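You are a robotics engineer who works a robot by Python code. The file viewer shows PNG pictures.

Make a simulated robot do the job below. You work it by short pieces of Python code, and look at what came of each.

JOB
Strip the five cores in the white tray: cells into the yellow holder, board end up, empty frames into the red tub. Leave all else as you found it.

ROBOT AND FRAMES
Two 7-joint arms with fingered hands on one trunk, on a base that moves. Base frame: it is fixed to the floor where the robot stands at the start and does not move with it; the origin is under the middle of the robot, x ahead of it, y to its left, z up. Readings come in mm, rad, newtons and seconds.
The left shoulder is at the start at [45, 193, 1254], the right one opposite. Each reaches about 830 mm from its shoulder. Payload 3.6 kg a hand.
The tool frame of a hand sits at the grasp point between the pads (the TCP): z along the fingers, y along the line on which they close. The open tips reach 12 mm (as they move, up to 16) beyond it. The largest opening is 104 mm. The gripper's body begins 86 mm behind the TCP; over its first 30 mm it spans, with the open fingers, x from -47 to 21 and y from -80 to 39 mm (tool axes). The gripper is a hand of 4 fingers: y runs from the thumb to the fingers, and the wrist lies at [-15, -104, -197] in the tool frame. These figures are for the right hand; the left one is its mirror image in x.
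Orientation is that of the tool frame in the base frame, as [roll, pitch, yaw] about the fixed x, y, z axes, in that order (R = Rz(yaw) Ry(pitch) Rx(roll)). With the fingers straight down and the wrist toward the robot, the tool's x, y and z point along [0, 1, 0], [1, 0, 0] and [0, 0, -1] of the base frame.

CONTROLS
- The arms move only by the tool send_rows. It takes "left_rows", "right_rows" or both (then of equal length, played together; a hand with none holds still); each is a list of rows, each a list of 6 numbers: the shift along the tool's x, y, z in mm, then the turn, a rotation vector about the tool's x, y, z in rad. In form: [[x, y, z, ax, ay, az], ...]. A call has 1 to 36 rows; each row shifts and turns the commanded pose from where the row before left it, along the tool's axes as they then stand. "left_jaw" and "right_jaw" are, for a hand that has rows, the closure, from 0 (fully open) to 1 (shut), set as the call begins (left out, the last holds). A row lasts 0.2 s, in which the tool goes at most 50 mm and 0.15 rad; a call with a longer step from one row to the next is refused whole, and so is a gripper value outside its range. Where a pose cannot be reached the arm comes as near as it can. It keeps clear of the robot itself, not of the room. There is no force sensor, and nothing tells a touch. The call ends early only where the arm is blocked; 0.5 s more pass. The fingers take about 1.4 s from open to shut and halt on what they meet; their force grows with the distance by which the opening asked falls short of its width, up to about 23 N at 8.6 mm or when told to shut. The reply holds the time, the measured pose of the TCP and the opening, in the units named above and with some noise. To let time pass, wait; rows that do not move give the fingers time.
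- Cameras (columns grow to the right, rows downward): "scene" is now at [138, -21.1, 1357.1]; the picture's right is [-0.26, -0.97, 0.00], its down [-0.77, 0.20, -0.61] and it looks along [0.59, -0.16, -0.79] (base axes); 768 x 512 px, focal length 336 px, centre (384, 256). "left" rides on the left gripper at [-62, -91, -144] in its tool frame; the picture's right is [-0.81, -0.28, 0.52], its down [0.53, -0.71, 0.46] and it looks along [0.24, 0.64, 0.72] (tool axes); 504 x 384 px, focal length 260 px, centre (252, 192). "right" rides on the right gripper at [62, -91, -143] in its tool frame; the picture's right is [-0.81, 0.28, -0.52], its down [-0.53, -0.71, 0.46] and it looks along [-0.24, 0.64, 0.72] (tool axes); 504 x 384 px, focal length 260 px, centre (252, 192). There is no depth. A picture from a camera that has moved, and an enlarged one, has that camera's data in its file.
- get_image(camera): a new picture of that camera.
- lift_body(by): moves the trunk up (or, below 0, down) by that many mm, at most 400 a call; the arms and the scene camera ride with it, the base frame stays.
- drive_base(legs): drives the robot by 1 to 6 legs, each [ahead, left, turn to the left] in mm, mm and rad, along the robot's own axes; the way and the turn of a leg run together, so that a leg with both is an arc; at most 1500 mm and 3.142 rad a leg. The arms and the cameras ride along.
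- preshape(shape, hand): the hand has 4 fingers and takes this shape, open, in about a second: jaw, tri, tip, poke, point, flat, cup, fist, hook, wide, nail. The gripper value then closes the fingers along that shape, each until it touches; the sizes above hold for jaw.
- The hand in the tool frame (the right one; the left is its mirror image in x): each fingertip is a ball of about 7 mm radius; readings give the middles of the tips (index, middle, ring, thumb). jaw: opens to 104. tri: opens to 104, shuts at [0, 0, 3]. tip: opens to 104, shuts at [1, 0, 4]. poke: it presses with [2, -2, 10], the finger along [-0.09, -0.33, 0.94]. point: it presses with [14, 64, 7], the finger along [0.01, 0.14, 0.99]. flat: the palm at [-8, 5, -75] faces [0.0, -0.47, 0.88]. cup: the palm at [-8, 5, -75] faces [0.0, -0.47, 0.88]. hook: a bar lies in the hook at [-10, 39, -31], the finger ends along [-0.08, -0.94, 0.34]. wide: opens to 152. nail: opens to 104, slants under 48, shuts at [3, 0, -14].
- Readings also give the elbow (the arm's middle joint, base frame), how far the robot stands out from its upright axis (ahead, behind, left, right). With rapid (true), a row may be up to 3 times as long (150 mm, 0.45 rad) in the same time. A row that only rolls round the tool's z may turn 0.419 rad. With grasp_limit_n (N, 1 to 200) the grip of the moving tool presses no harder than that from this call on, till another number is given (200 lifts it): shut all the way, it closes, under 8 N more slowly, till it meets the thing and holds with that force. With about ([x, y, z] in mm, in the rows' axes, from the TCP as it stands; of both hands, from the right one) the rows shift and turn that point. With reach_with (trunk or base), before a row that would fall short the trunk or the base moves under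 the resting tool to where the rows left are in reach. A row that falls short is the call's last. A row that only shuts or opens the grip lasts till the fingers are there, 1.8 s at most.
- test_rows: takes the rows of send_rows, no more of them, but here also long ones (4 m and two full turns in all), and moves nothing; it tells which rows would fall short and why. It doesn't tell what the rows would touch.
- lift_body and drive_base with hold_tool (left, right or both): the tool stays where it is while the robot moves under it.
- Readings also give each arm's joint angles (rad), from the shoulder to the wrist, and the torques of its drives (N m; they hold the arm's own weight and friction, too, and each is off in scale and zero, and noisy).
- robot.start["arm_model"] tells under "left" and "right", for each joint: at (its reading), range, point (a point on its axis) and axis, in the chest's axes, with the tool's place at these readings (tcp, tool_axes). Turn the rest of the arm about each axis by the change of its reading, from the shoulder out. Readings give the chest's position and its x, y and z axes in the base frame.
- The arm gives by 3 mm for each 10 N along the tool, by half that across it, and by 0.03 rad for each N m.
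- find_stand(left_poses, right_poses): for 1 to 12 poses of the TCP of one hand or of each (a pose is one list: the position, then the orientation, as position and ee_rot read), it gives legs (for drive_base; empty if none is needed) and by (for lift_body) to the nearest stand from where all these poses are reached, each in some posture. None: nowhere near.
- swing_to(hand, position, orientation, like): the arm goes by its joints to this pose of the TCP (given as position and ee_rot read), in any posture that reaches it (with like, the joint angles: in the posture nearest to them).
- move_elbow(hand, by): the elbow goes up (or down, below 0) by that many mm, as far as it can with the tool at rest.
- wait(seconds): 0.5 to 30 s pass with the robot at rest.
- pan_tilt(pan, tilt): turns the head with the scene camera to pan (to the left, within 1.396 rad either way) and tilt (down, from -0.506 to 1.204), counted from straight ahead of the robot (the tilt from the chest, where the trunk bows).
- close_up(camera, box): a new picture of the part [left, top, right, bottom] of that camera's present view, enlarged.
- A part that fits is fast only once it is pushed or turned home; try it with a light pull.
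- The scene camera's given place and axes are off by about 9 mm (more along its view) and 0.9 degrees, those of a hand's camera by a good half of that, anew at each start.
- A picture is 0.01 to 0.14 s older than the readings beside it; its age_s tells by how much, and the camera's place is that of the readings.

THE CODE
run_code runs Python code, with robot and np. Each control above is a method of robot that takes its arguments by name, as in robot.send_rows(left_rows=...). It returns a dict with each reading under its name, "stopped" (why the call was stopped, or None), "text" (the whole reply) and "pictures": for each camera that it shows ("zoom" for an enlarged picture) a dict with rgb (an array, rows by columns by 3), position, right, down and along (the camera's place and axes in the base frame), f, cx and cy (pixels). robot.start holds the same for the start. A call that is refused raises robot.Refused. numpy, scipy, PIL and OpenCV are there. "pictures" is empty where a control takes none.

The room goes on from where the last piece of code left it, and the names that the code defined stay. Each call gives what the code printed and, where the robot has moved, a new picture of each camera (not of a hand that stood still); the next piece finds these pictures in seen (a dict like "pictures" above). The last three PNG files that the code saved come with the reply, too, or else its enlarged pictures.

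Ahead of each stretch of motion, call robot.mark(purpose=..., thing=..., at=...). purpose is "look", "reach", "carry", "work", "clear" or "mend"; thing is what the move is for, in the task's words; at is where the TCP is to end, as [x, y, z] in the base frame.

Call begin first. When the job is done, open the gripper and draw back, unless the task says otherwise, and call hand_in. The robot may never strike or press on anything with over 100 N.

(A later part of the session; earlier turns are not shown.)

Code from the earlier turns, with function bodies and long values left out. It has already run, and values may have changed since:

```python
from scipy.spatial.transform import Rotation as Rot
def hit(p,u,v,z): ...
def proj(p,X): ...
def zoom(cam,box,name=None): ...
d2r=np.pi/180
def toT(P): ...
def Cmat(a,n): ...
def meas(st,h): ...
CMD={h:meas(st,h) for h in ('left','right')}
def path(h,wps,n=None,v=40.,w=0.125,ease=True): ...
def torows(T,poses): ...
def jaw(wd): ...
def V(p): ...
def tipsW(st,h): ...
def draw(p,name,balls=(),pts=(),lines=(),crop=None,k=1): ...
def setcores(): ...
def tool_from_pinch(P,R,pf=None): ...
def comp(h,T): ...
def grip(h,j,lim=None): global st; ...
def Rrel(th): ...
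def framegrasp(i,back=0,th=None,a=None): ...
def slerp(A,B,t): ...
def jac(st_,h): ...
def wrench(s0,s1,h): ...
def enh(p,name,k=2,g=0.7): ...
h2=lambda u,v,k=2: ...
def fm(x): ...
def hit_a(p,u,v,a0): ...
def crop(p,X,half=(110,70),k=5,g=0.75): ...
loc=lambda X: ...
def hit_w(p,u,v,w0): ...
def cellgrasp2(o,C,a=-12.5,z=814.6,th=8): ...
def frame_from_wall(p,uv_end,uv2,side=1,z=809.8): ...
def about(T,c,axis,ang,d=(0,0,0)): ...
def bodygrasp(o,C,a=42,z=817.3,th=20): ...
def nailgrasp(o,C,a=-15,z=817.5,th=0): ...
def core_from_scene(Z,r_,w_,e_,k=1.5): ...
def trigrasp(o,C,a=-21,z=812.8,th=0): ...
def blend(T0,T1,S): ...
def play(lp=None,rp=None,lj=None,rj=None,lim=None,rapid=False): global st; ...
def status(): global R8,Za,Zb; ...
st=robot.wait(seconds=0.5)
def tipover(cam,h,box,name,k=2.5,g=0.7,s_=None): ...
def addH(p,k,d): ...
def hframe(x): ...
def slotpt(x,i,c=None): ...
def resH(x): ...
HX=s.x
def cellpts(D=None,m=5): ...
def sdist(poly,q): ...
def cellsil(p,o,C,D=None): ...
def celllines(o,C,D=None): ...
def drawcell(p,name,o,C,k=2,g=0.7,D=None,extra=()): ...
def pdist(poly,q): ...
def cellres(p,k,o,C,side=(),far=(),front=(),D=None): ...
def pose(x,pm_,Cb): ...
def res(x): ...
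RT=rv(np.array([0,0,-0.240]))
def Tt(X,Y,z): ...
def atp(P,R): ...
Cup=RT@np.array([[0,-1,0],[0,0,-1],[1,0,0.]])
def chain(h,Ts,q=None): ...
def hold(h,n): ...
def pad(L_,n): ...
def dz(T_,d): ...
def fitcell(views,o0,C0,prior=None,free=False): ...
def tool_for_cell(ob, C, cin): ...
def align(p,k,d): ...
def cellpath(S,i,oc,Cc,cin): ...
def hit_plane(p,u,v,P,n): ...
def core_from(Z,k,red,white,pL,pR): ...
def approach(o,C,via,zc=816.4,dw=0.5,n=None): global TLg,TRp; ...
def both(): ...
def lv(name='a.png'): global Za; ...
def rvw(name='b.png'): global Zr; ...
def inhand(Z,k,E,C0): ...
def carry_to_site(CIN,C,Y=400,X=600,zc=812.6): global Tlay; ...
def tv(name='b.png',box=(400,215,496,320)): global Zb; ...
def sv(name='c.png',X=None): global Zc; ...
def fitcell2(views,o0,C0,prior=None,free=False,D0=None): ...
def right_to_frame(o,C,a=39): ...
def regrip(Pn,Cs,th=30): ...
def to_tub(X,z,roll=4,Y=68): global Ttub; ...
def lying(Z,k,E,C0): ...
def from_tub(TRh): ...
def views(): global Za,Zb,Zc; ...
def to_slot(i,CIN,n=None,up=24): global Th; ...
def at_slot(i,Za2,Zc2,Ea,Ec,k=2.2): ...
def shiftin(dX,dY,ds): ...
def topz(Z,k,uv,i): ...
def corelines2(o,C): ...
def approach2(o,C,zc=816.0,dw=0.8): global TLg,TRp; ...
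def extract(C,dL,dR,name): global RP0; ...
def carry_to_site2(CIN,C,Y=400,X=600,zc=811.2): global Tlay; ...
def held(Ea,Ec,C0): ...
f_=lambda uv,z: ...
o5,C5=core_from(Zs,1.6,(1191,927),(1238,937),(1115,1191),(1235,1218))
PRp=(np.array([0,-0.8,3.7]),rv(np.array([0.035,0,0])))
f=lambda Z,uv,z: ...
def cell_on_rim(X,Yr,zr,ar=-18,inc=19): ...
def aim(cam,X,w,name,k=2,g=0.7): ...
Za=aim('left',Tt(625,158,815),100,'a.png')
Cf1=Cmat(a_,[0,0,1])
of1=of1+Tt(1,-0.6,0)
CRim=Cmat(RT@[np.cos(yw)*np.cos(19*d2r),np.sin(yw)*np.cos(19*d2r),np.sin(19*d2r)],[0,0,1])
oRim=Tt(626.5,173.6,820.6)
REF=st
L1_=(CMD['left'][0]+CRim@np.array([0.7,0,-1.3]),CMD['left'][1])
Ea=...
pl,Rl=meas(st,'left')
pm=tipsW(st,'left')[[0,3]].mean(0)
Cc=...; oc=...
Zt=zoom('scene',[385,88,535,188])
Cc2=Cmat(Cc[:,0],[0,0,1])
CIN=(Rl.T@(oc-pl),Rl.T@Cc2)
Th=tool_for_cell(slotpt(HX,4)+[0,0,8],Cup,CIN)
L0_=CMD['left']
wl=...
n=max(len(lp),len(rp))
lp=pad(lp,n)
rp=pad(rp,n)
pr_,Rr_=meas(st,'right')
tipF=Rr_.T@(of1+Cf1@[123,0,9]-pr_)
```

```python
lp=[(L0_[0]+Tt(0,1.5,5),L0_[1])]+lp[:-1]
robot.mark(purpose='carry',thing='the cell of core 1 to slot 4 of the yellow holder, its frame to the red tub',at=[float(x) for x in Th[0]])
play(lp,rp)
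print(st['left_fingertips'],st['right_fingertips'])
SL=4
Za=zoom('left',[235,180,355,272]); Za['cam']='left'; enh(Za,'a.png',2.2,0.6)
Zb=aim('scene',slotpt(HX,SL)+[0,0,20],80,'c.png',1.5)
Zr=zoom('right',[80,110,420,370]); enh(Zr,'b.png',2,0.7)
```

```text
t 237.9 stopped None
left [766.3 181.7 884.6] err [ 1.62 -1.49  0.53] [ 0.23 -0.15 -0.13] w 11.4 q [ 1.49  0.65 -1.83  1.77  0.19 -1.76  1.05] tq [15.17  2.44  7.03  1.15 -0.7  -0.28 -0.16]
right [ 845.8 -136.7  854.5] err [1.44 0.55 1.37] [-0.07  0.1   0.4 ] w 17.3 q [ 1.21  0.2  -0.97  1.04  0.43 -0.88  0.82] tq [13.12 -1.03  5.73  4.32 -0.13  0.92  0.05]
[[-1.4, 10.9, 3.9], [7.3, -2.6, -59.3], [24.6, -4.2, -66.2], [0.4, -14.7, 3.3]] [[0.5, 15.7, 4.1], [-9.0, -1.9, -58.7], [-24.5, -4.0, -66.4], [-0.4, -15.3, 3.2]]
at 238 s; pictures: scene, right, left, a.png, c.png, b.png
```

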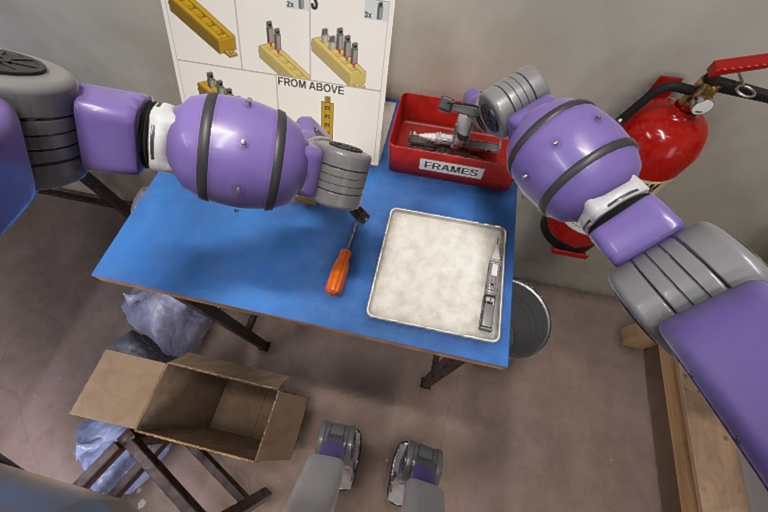

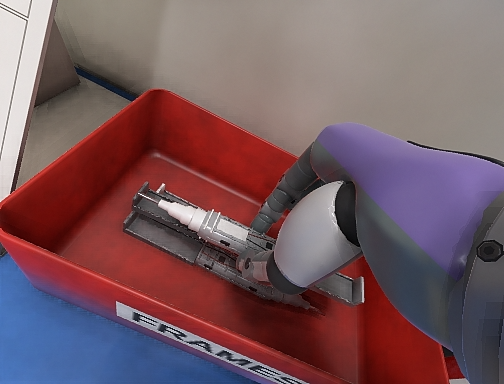

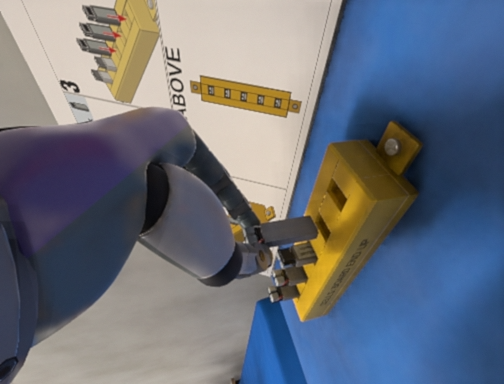

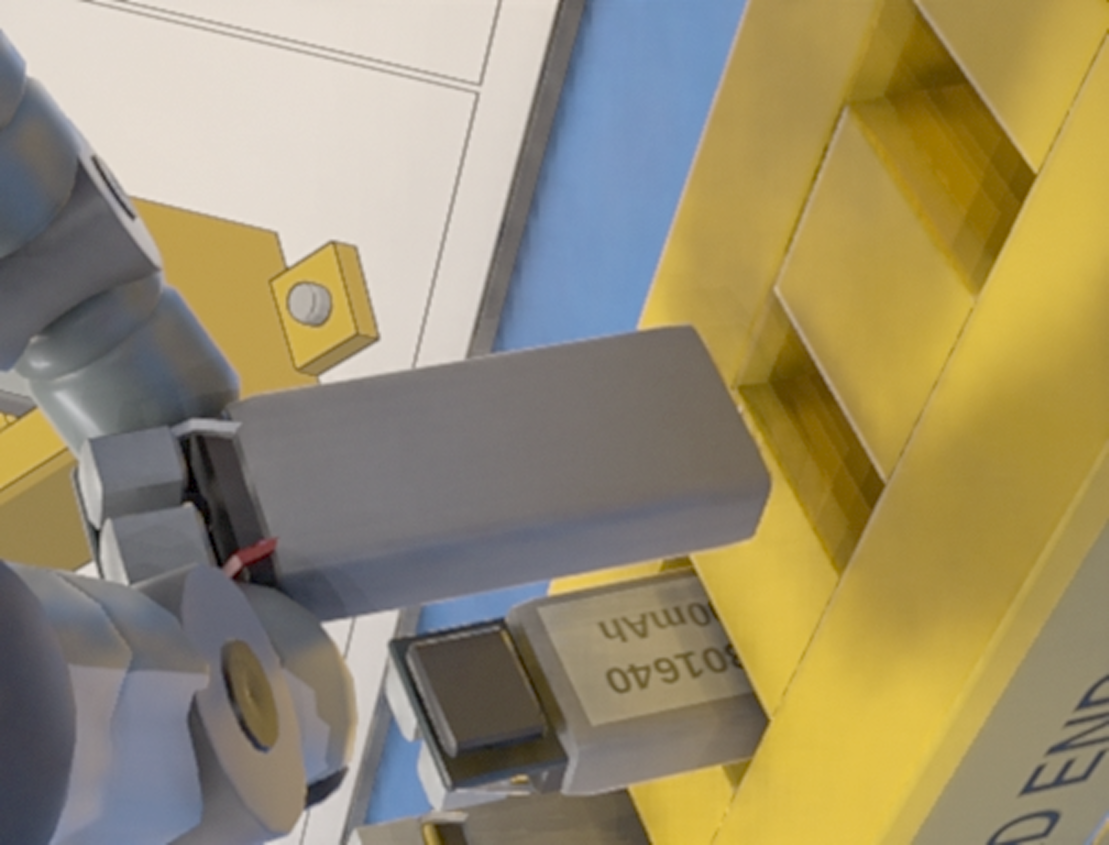

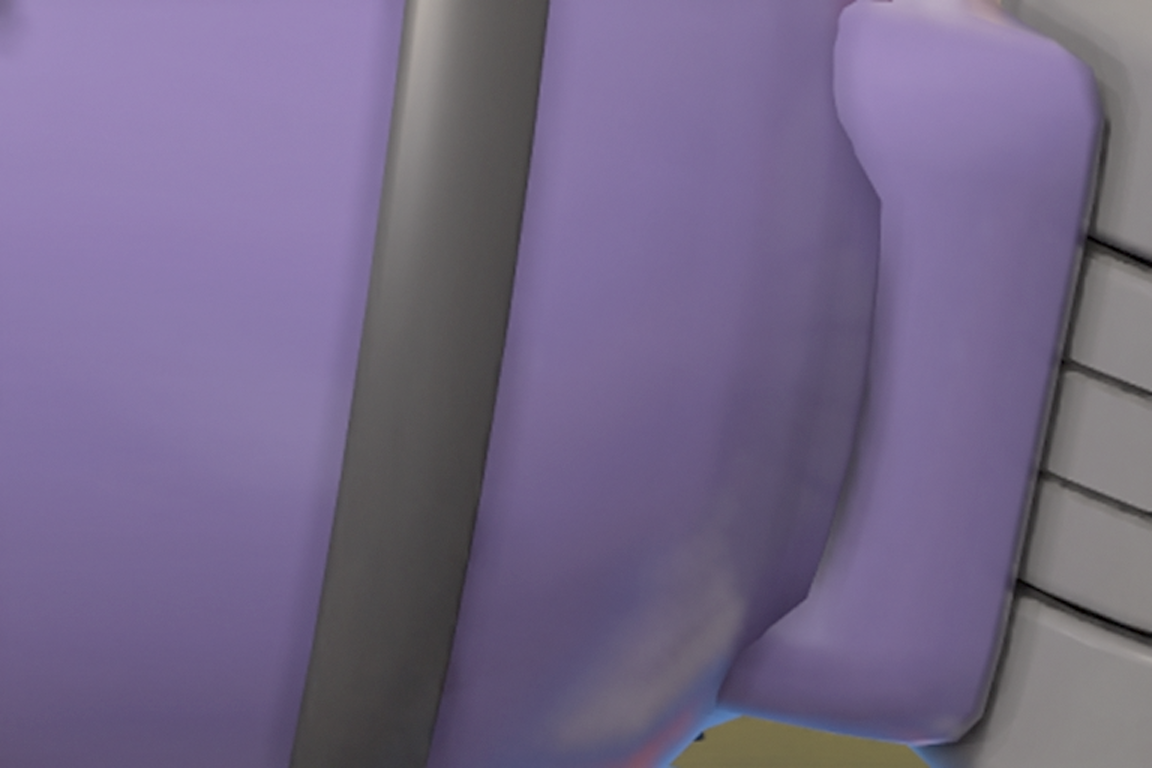

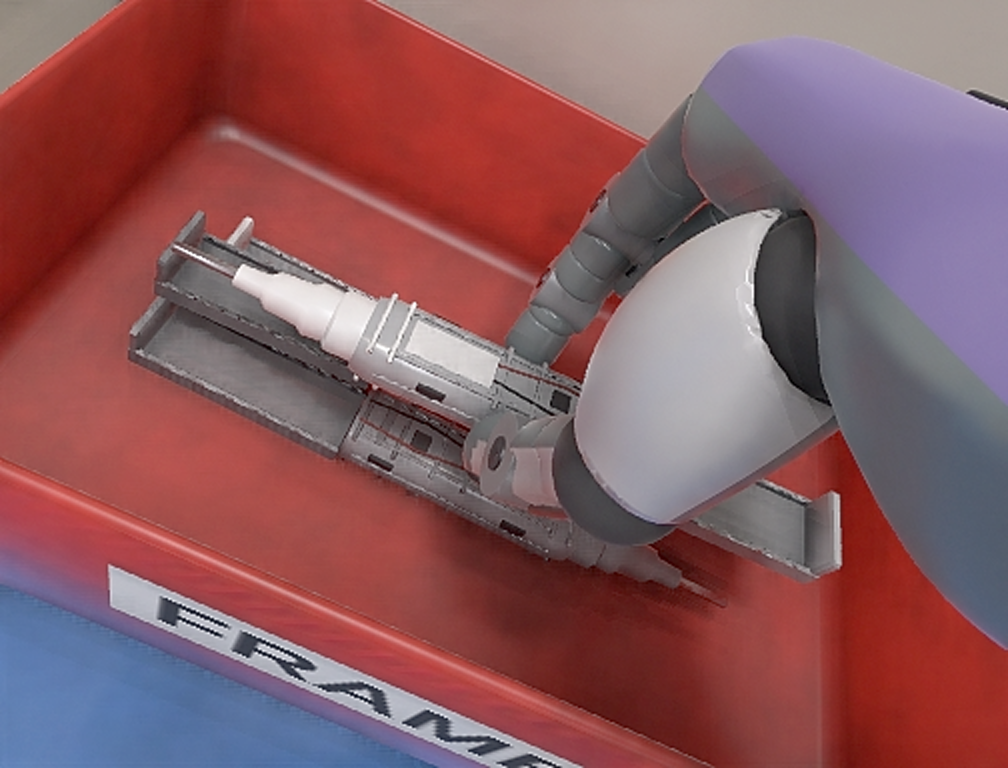

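```python
Zs=zoom('scene',[430,228,580,342]); Zs['cam']='scene'; 
Zs=zoom('scene',[415,228,580,338]); Zs['cam']='scene'; enh(Zs,'a.png',2,0.8)
for th in (10,22):
  for zz in (835,850):
    T_=atp(Tt(581,-30,zz),C5@Rrel(th)); p=dict(position=T_[0]+T_[1]@[62,-91,-143],right=T_[1]@[-0.81,0.28,-0.52],down=T_[1]@[-0.53,-0.71,0.46],along=T_[1]@[-0.24,0.64,0.72],f=260,cx=252,cy=192)
    print(th,zz,proj(p,slotpt(HX,4)).round(0),toT(p['position']).round(0))
chain('right',[dz(CMD['right'],55),T_,dz(T_,-32)])
```

```text
10 835 [365.  73.] [ 540. -118.  990.]
10 850 [359.  81.] [ 540. -118. 1005.]
22 835 [372.  62.] [ 573. -120.  994.]
22 850 [367.  71.] [ 573. -120. 1009.]
right [853.  68. 908.] err 0.0 margin 0.69 [ 1.32  0.29 -1.09  1.2   0.54 -0.98  0.93] elbow [ 508. -163. 1097.]
right [582. -29. 853.] err 0.0 margin 0.73 [ 1.12  0.76 -1.13  1.51  1.78 -1.27 -0.89] elbow [ 427. -293. 1091.]
right [582. -29. 821.] err 0.0 margin 0.75 [ 1.08  0.71 -1.12  1.42  1.76 -1.26 -0.96] elbow [ 425. -282. 1077.]
at 238 s; pictures: a.png
```

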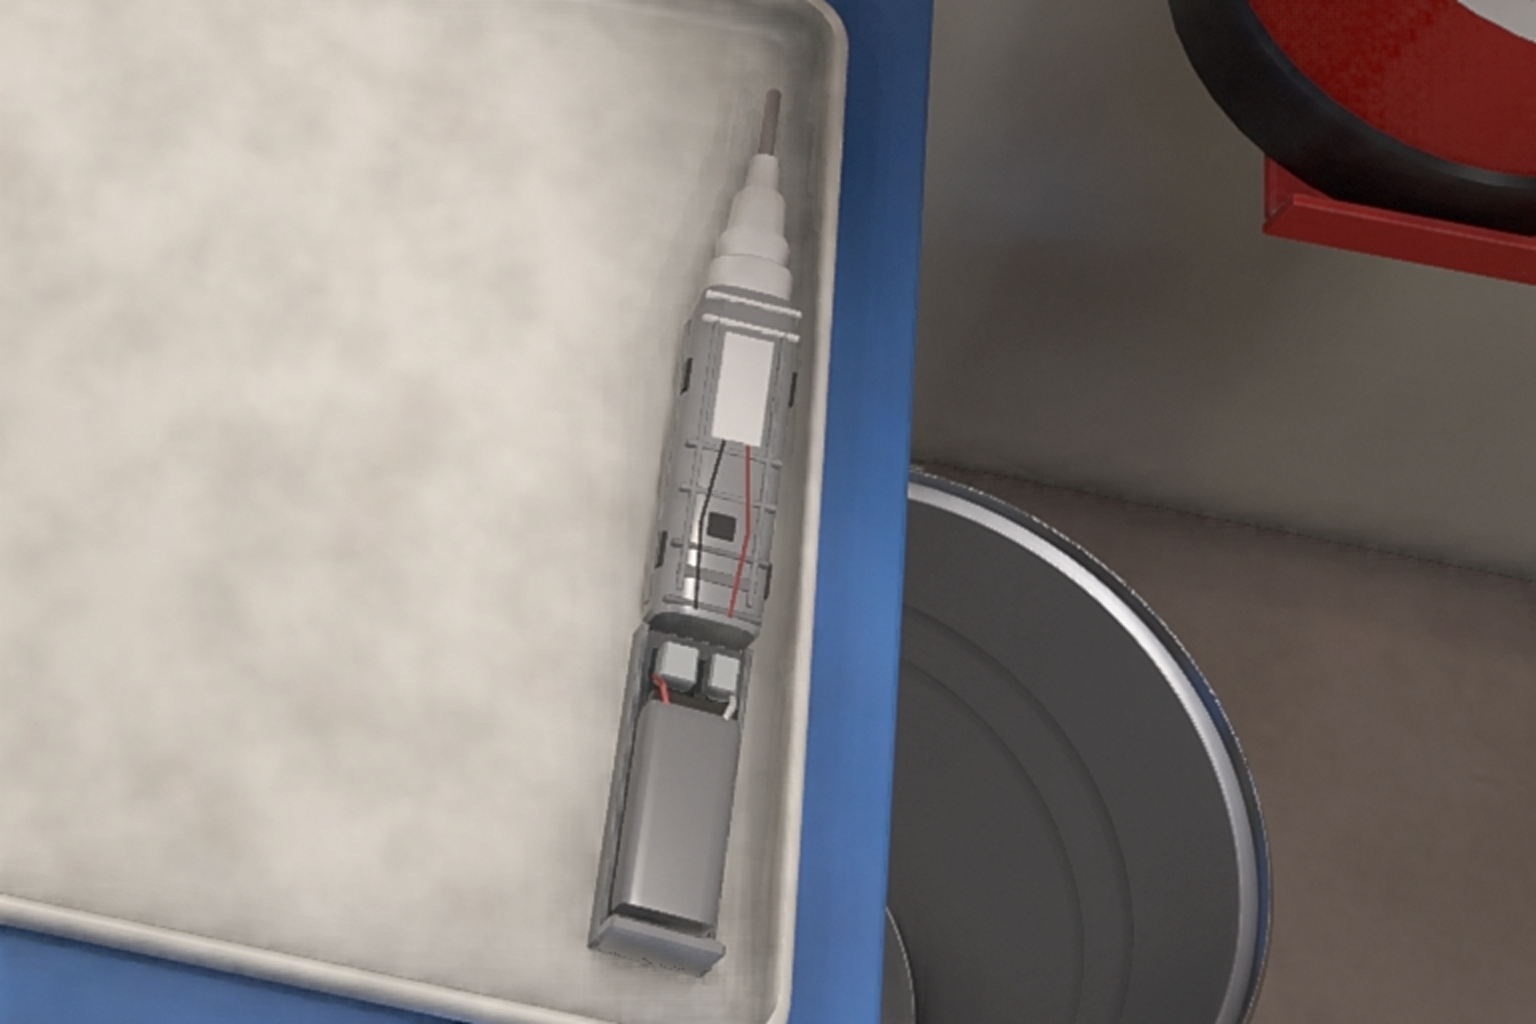

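```python
H=lambda uv,z:hit(V(Zs),*h2(*uv,2),z)
lab=[H((726,332),817.3),H((774,339),817.3),H((760,446),817.9),H((712,438),817.9)]; tip=H((773,92),811); pla=[H((610,914),817.8),H((726,946),817.8)]; cmp_=[H((678,660),817),H((724,672),817)]
print([toT(x).round(1) for x in lab+[tip]+pla+cmp_])
print('rim',[toT(H(uv,814)).round(1) for uv in [(836,60),(812,500),(784,950),(848,60),(824,500),(795,950)]])
a_=np.mean(lab[:2],0)-np.mean(pla,0); a_[2]=0; C5=Cmat(a_,[0,0,1]); o5=np.mean(lab[2:],0)-C5[:,0]*42.5; o5[2]=801.8
print(toT(o5).round(1),(RT.T@C5[:,0]).round(3),[((x-o5)@C5).round(1) for x in cmp_+pla+[tip]])
P5=o5+C5@[30,3,0]; P5[2]=842; TR5=tool_from_pinch(P5,C5@Rrel(14),PRp)
rp=from_tub(TR5); print(len(rp),robot.test_rows(right_rows=torows(CMD['right'],rp))['text'][:50])
robot.mark(purpose='reach',thing='core 5',at=[float(x) for x in TR5[0]])
play(None,rp,rj=jaw(28))
Za=zoom('left',[235,180,355,272]); Za['cam']='left'; enh(Za,'a.png',2.2,0.6)
Zc=aim('right',slotpt(HX,4)+[0,0,20],84,'b.png',2.2); rvw('c.png')
```

```text
[array([614.9, -30.2, 817.3]), array([615.5, -38.9, 817.3]), array([593. , -37.8, 817.9]), array([592.6, -29.1, 817.9]), array([672.3, -36.9, 811. ]), array([500.8, -19. , 817.8]), array([499.6, -38.6, 817.8]), array([549. , -26.7, 817. ]), array([548.6, -34.8, 817. ])]
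rim [array([680.3, -47.6, 814. ]), array([586.3, -48.8, 814. ]), array([502.2, -49.3, 814. ]), array([680.8, -49.9, 814. ]), array([586.7, -50.9, 814. ]), array([502.7, -51.2, 814. ])]
[550.3 -31.3 801.8] [ 1.   -0.05  0.  ] [array([-1.5,  4.5, 15.2]), array([-1.6, -3.6, 15.2]), array([-50.1,   9.8,  16. ]), array([-50.3,  -9.8,  16. ]), array([122. ,   0.5,   9.2])]
16 every row is in reach
right fingertips at the last
t 242.4 stopped None
right [ 558.8 -166.5  845.6] err [ 1.17  0.6  -0.02] [-0.32 -0.22  0.15] w 27.8 q [ 0.99  0.8  -1.    1.64  1.66 -1.2  -0.92] tq [9.39 6.1  7.46 3.32 0.6  0.28 0.04]
at 242 s; pictures: scene, right, a.png, b.png, c.png
```

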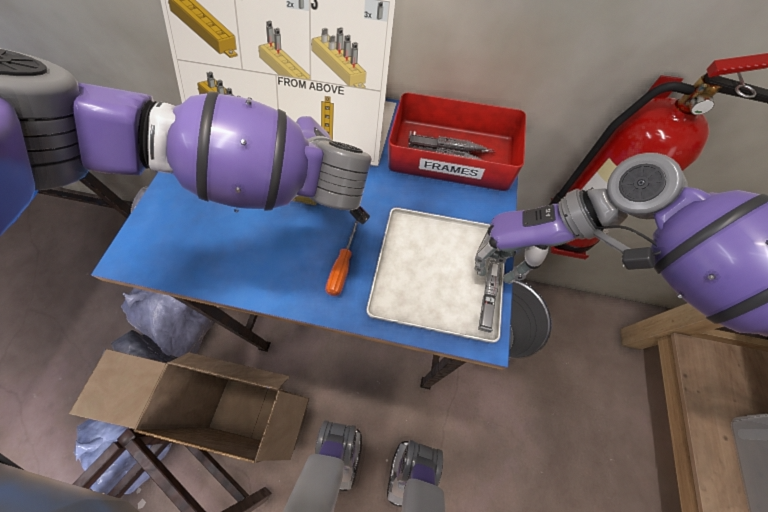

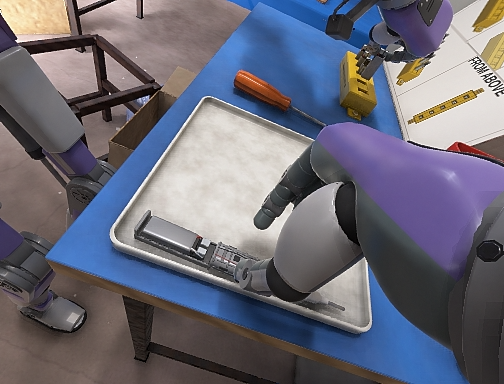

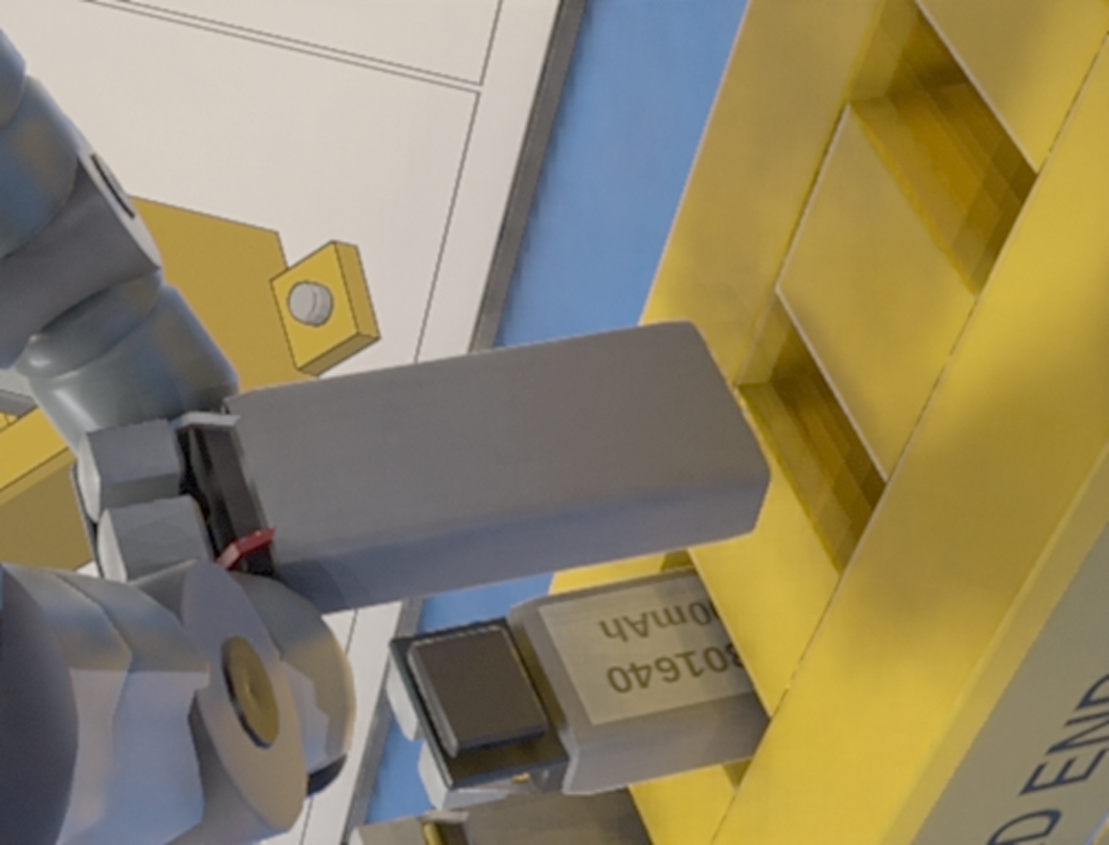

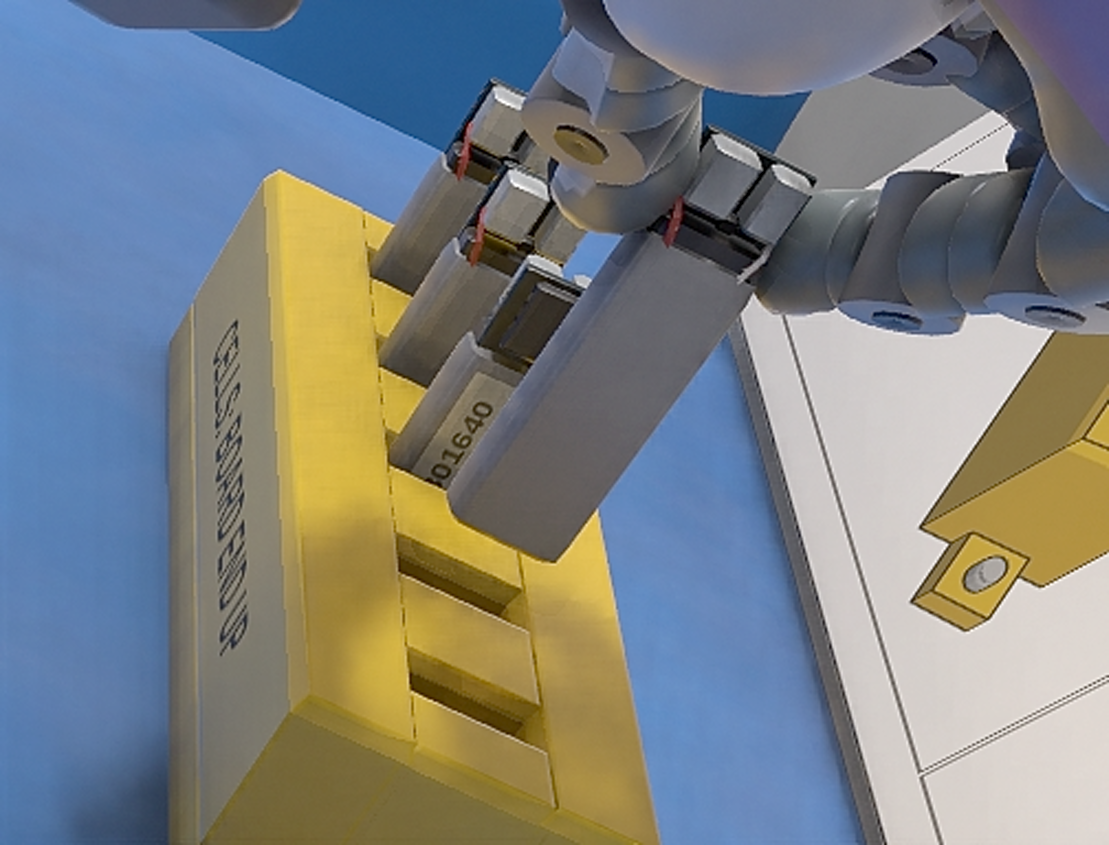

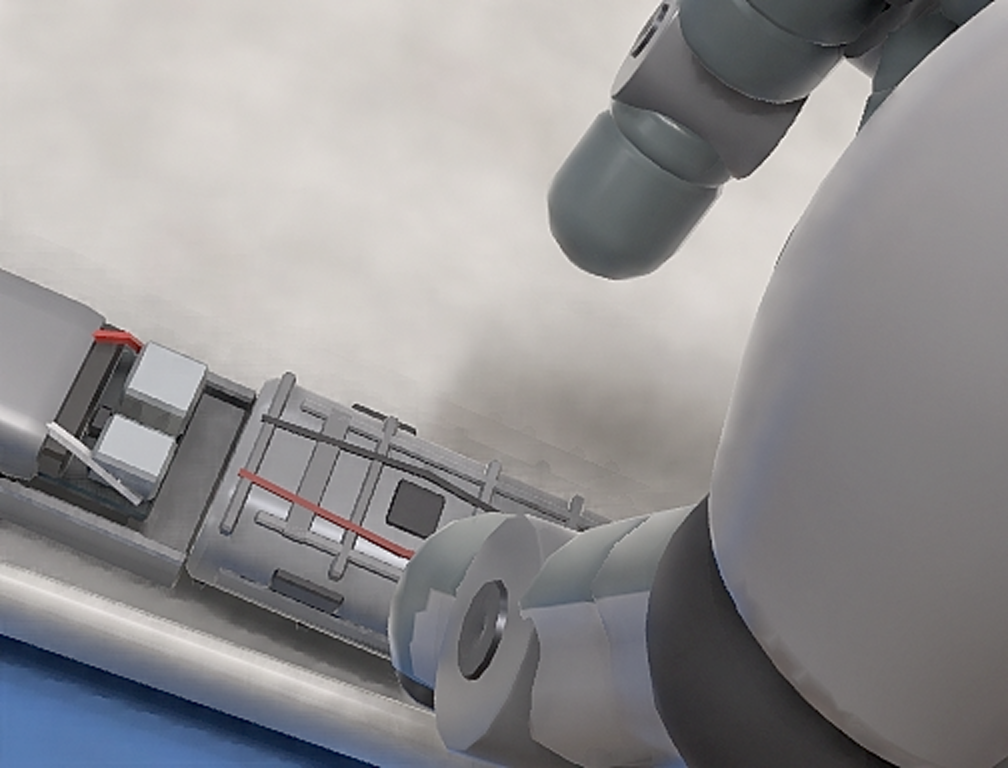

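```python
Za2=align(Za,2.2,{(4,'FR'):(779,288),(4,'FL'):(738,385),(4,'NR'):(886,483),(4,'NL'):(839,573),(5,'FL'):(848,105),(5,'NL'):(977,294),(5,'NR'):(1036,173)})
Zc2=align(Zc,2.2,{(4,'NL'):(396,532),(4,'NR'):(399,574),(4,'FL'):(524,590),(4,'FR'):(529,631),(5,'NL'):(408,646),(5,'NR'):(412,692),(5,'FL'):(540,706),(5,'FR'):(549,753)})
Ea=dict(side=[(245,395),(460,356),(670,322),(712,355),(762,455),(335,611),(550,572),(740,536)],front=[(243,440),(268,520)])
Ec=dict(side=[(620,243),(540,356),(455,478),(742,307),(660,418),(565,552),(475,527),(535,555)])
def fit_slot(i,Za2,Zc2,Ea,Ec,k=2.2):
    pl,Rl=meas(st,'left')
    oc,Cc,D=fitcell2([(Za2,k,Ea,.2,.15),(Zc2,k,Ec,.25,.15)],pl+Rl@CIN[0],Rl@CIN[1],prior=lambda o,C:np.r_[Rot.from_matrix(C.T@Rl@CIN[1]).as_rotvec()/.1])
    print('bottom rel slot',(RT.T@(oc-44.4*Cc[:,0]-slotpt(HX,i))).round(1),'rot',(RT.T@Rot.from_matrix(Cc@Cup.T).as_rotvec()/d2r).round(1))
    ex=[(slotpt(HX,j,a_),slotpt(HX,j,b_)) for j in (4,5) for a_,b_ in (('FL','FR'),('FR','NR'),('NR','NL'),('NL','FL'))]
    drawcell(Za2,'a.png',oc,Cc,k=k,g=.6,extra=ex); drawcell(Zc2,'b.png',oc,Cc,k=k,extra=ex); return oc,Cc
oc,Cc=fit_slot(4,Za2,Zc2,Ea,Ec)
```

```text
left offset mm [ 1.07 -1.39] sd [0.13 0.29]
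right offset mm [-0.29  2.26] sd [0.19 0.09]
shift [0.7 2.4 3.2] rot [ 1.9 -0.4 -0.4] dims [np.float64(37.4), np.float64(16.2), np.float64(8.6)] offs [ 0.1 -0.2 -0.1 -0.2] rms 0.65
bottom rel slot [-0.8 -3.8  9.3] rot [0.6 0.3 1.7]
at 242 s; pictures: a.png, b.png
```

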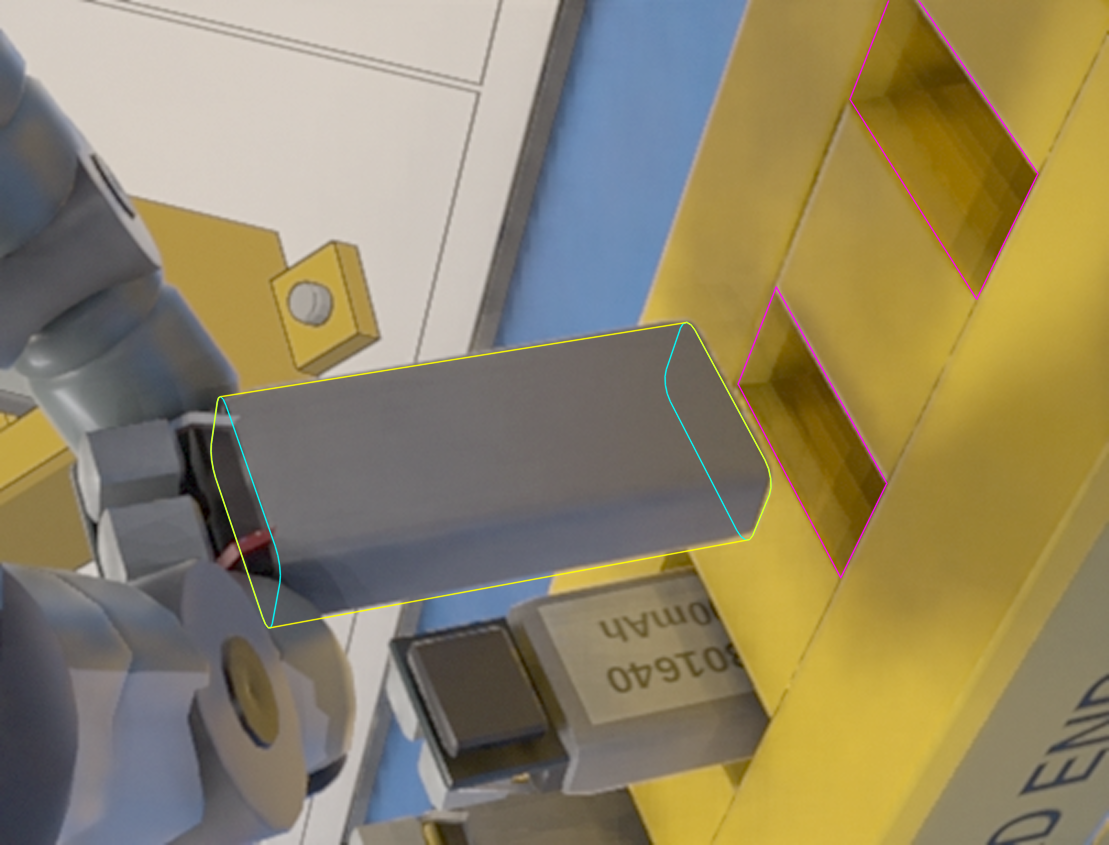

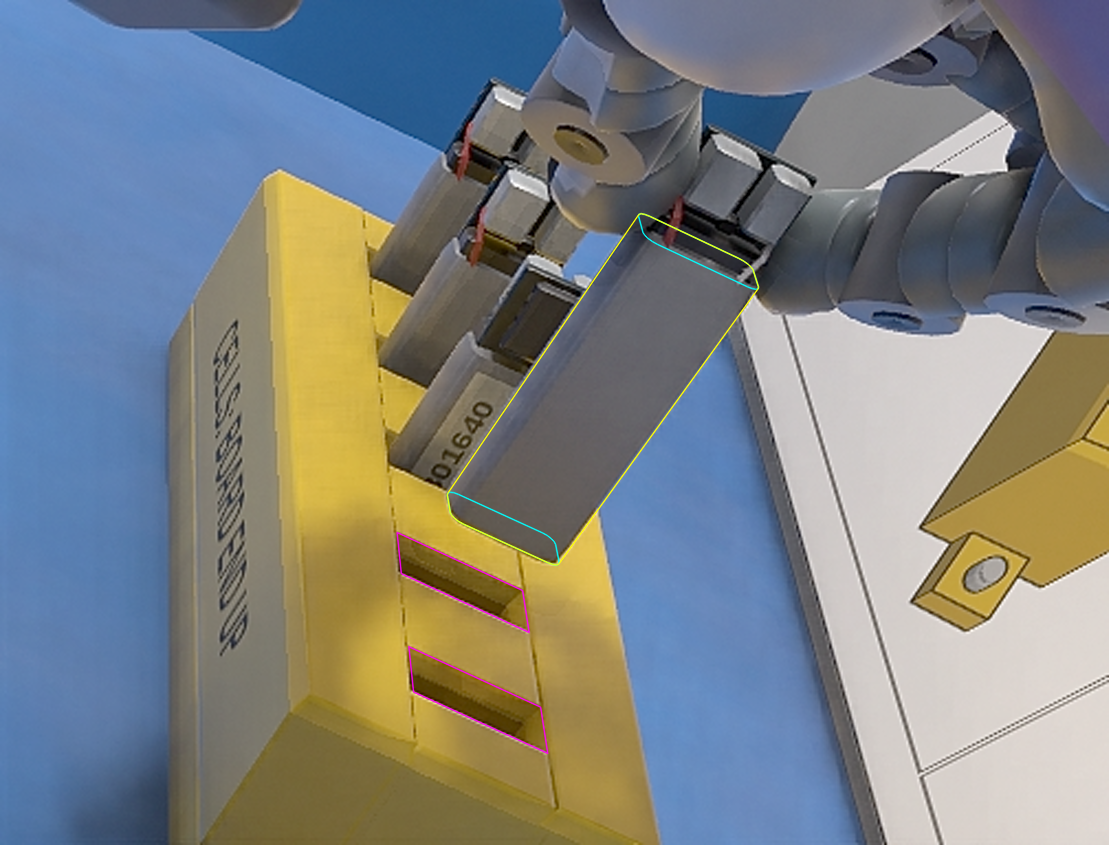

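```python
play(shiftin(0.6,3.2,[2,5.5,7.5]),None)
Za=zoom('left',[235,180,355,272]); Za['cam']='left'; enh(Za,'a.png',2.2,0.6)
Zc=aim('right',slotpt(HX,4)+[0,0,20],84,'b.png',2.2)
```

```text
t 243.3 stopped None
left [766.6 183.5 877.5] err [ 0.57 -2.65  0.93] [ 0.25 -0.05 -0.11] w 11.7 q [ 1.48  0.65 -1.84  1.75  0.18 -1.74  1.05] tq [14.69  1.47  6.65  0.95 -0.77 -0.34 -0.18]
at 243 s; pictures: scene, left, a.png, b.png
```

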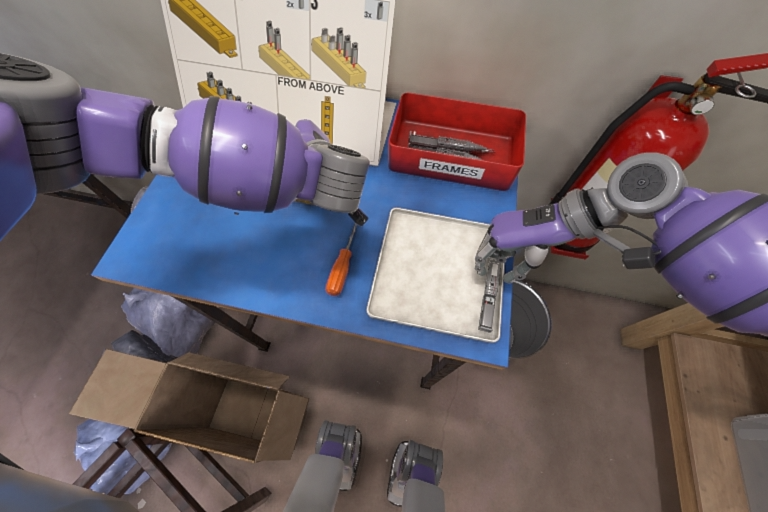

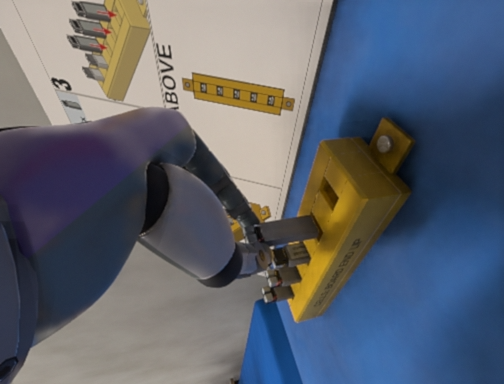

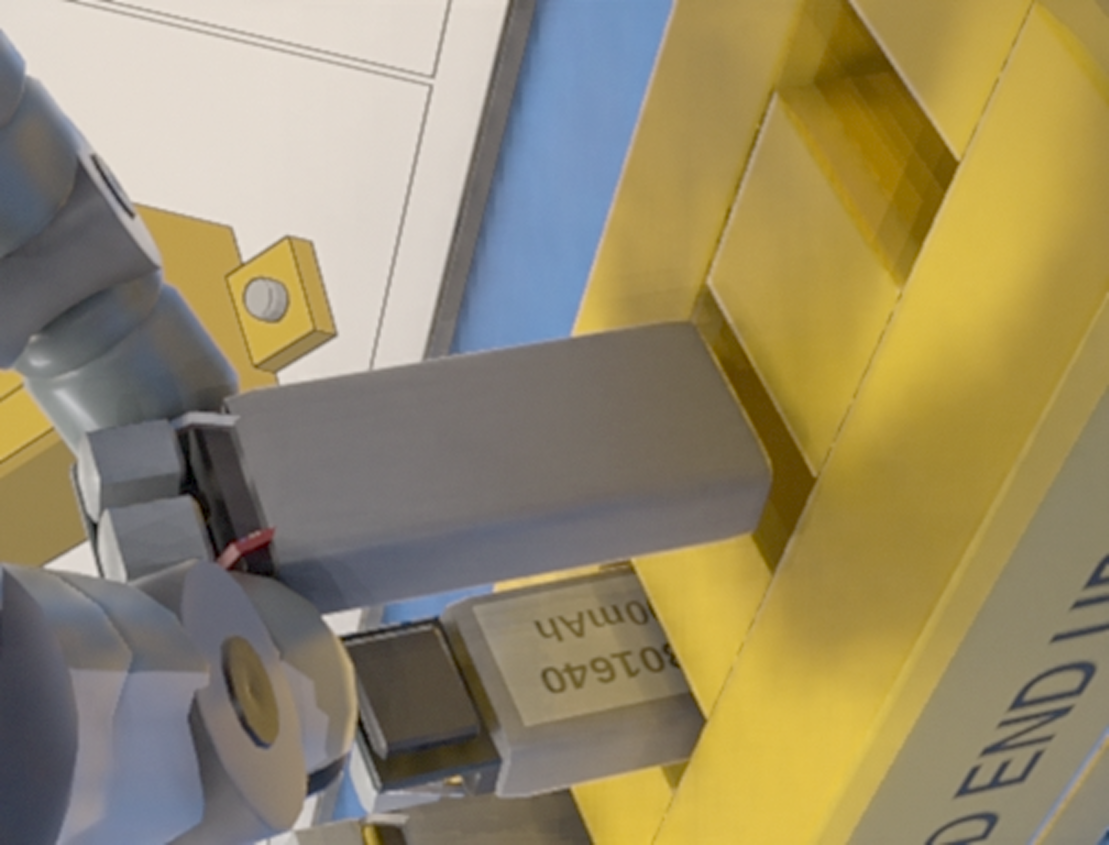

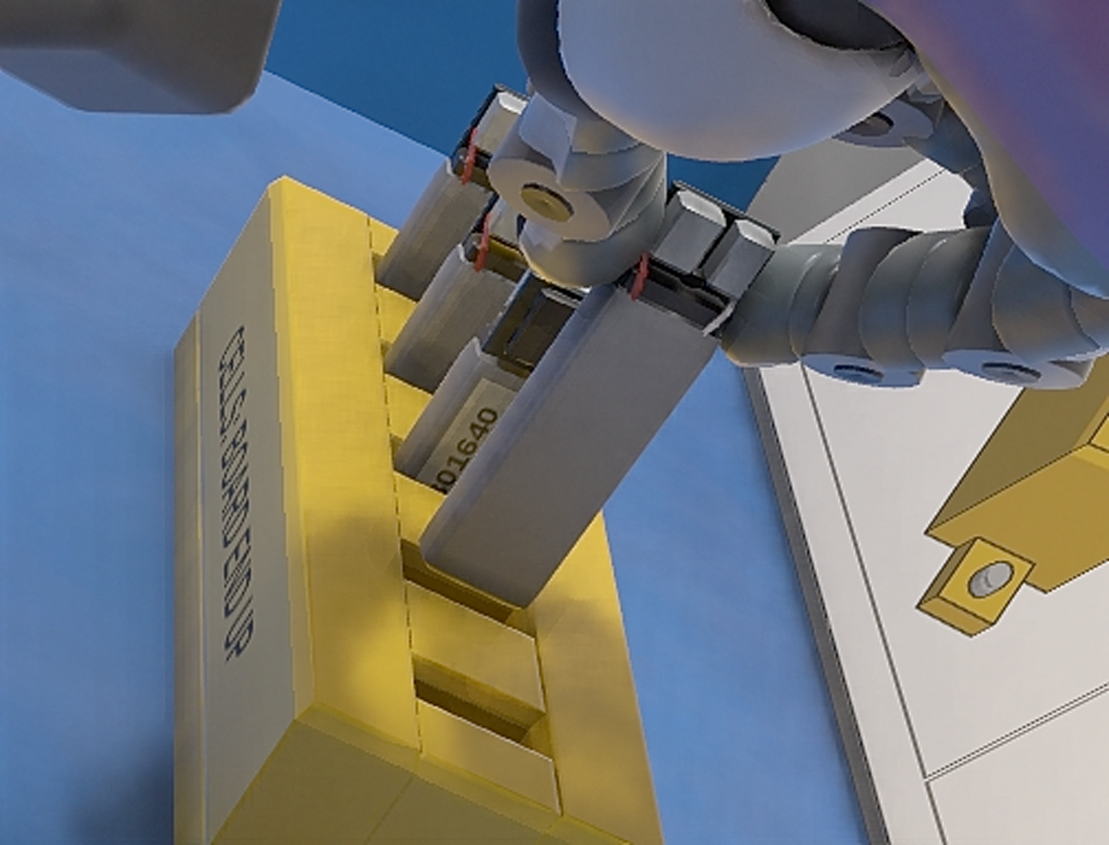

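```python
Za2=align(Za,2.2,{(4,'FR'):(709,283),(4,'NR'):(816,478),(4,'NL'):(772,572),(5,'FL'):(777,92),(5,'NL'):(903,290),(5,'NR'):(959,161)})
Zc2=align(Zc,2.2,{(4,'NL'):(401,538),(4,'NR'):(405,580),(4,'FR'):(534,637),(5,'NL'):(413,654),(5,'NR'):(418,698),(5,'FL'):(545,712),(5,'FR'):(554,759)})
Ec=dict(side=[(590,291),(510,404),(428,528),(712,355),(630,467),(535,597),(445,573),(505,601)])
oc,Cc=fit_slot(4,Za2,Zc2,Ea,Ec)
```

```text
left offset mm [ 0.54 -1.1 ] sd [0.09 0.26]
right offset mm [-0.26  1.96] sd [0.13 0.13]
shift [0.9 2.  2.2] rot [ 1.8 -0.3 -0.3] dims [np.float64(37.4), np.float64(16.2), np.float64(8.6)] offs [-0.  -0.2 -0.1 -0.1] rms 0.61
bottom rel slot [-0.5 -1.1  2.4] rot [0.5 0.3 1.7]
at 243 s; pictures: a.png, b.png
```

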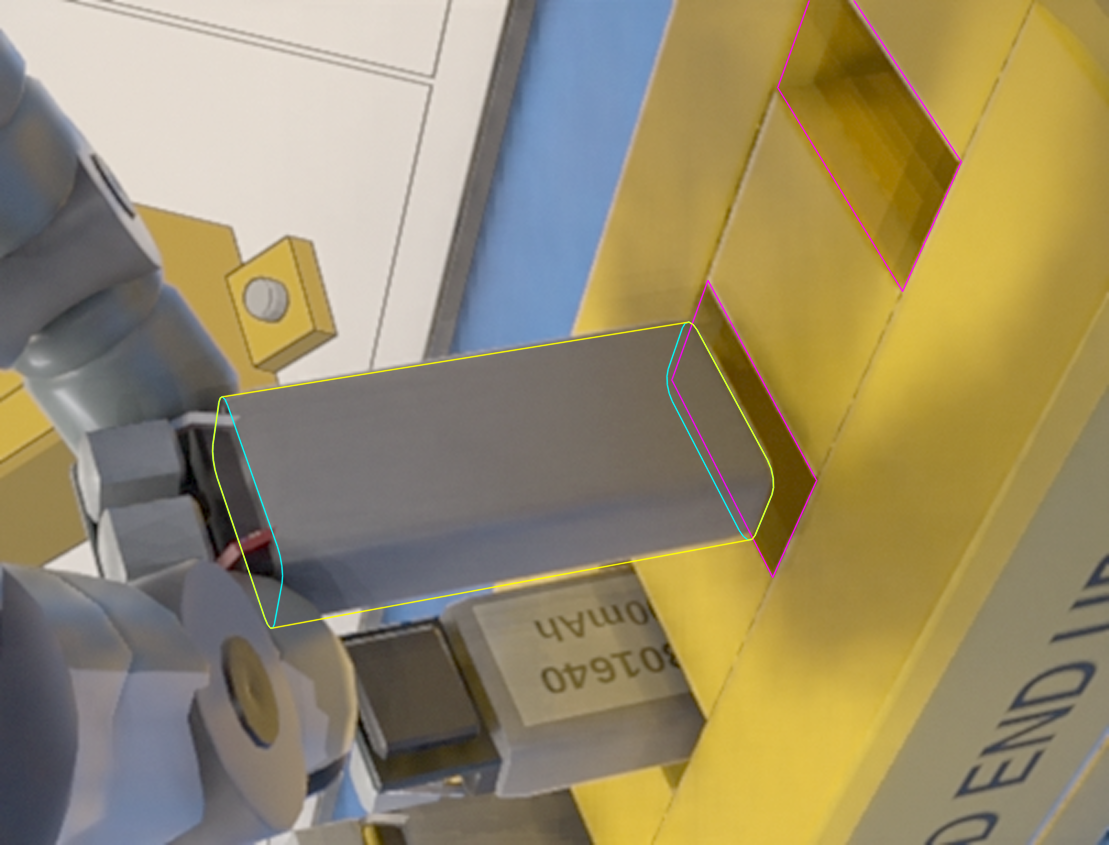

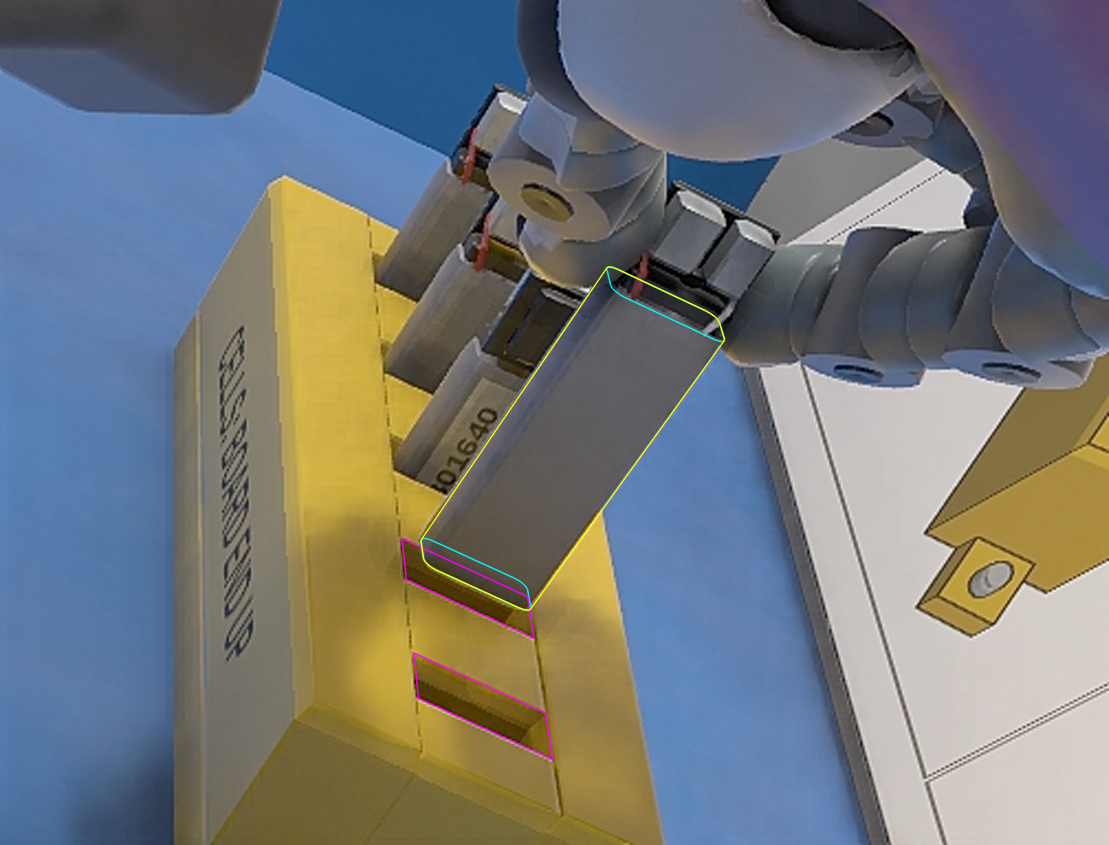

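```python
REF=st
play(shiftin(0.3,0.8,[2,4.5,6.5]),None); print(wrench(REF,st,'left')[0].round(1))
Za=zoom('left',[235,180,355,272]); Za['cam']='left'; enh(Za,'a.png',2.2,0.6)
```

```text
t 244.3 stopped None
left [768.1 185.8 868.5] err [ 1.59 -1.06 -1.57] [ 0.23 -0.15 -0.13] w 11.7 q [ 1.49  0.64 -1.87  1.74  0.18 -1.73  1.08] tq [14.73  1.67  7.18  1.45 -0.66 -0.33 -0.14]
[ 1.   0.6 -0.5]
at 244 s; pictures: scene, left, a.png
```

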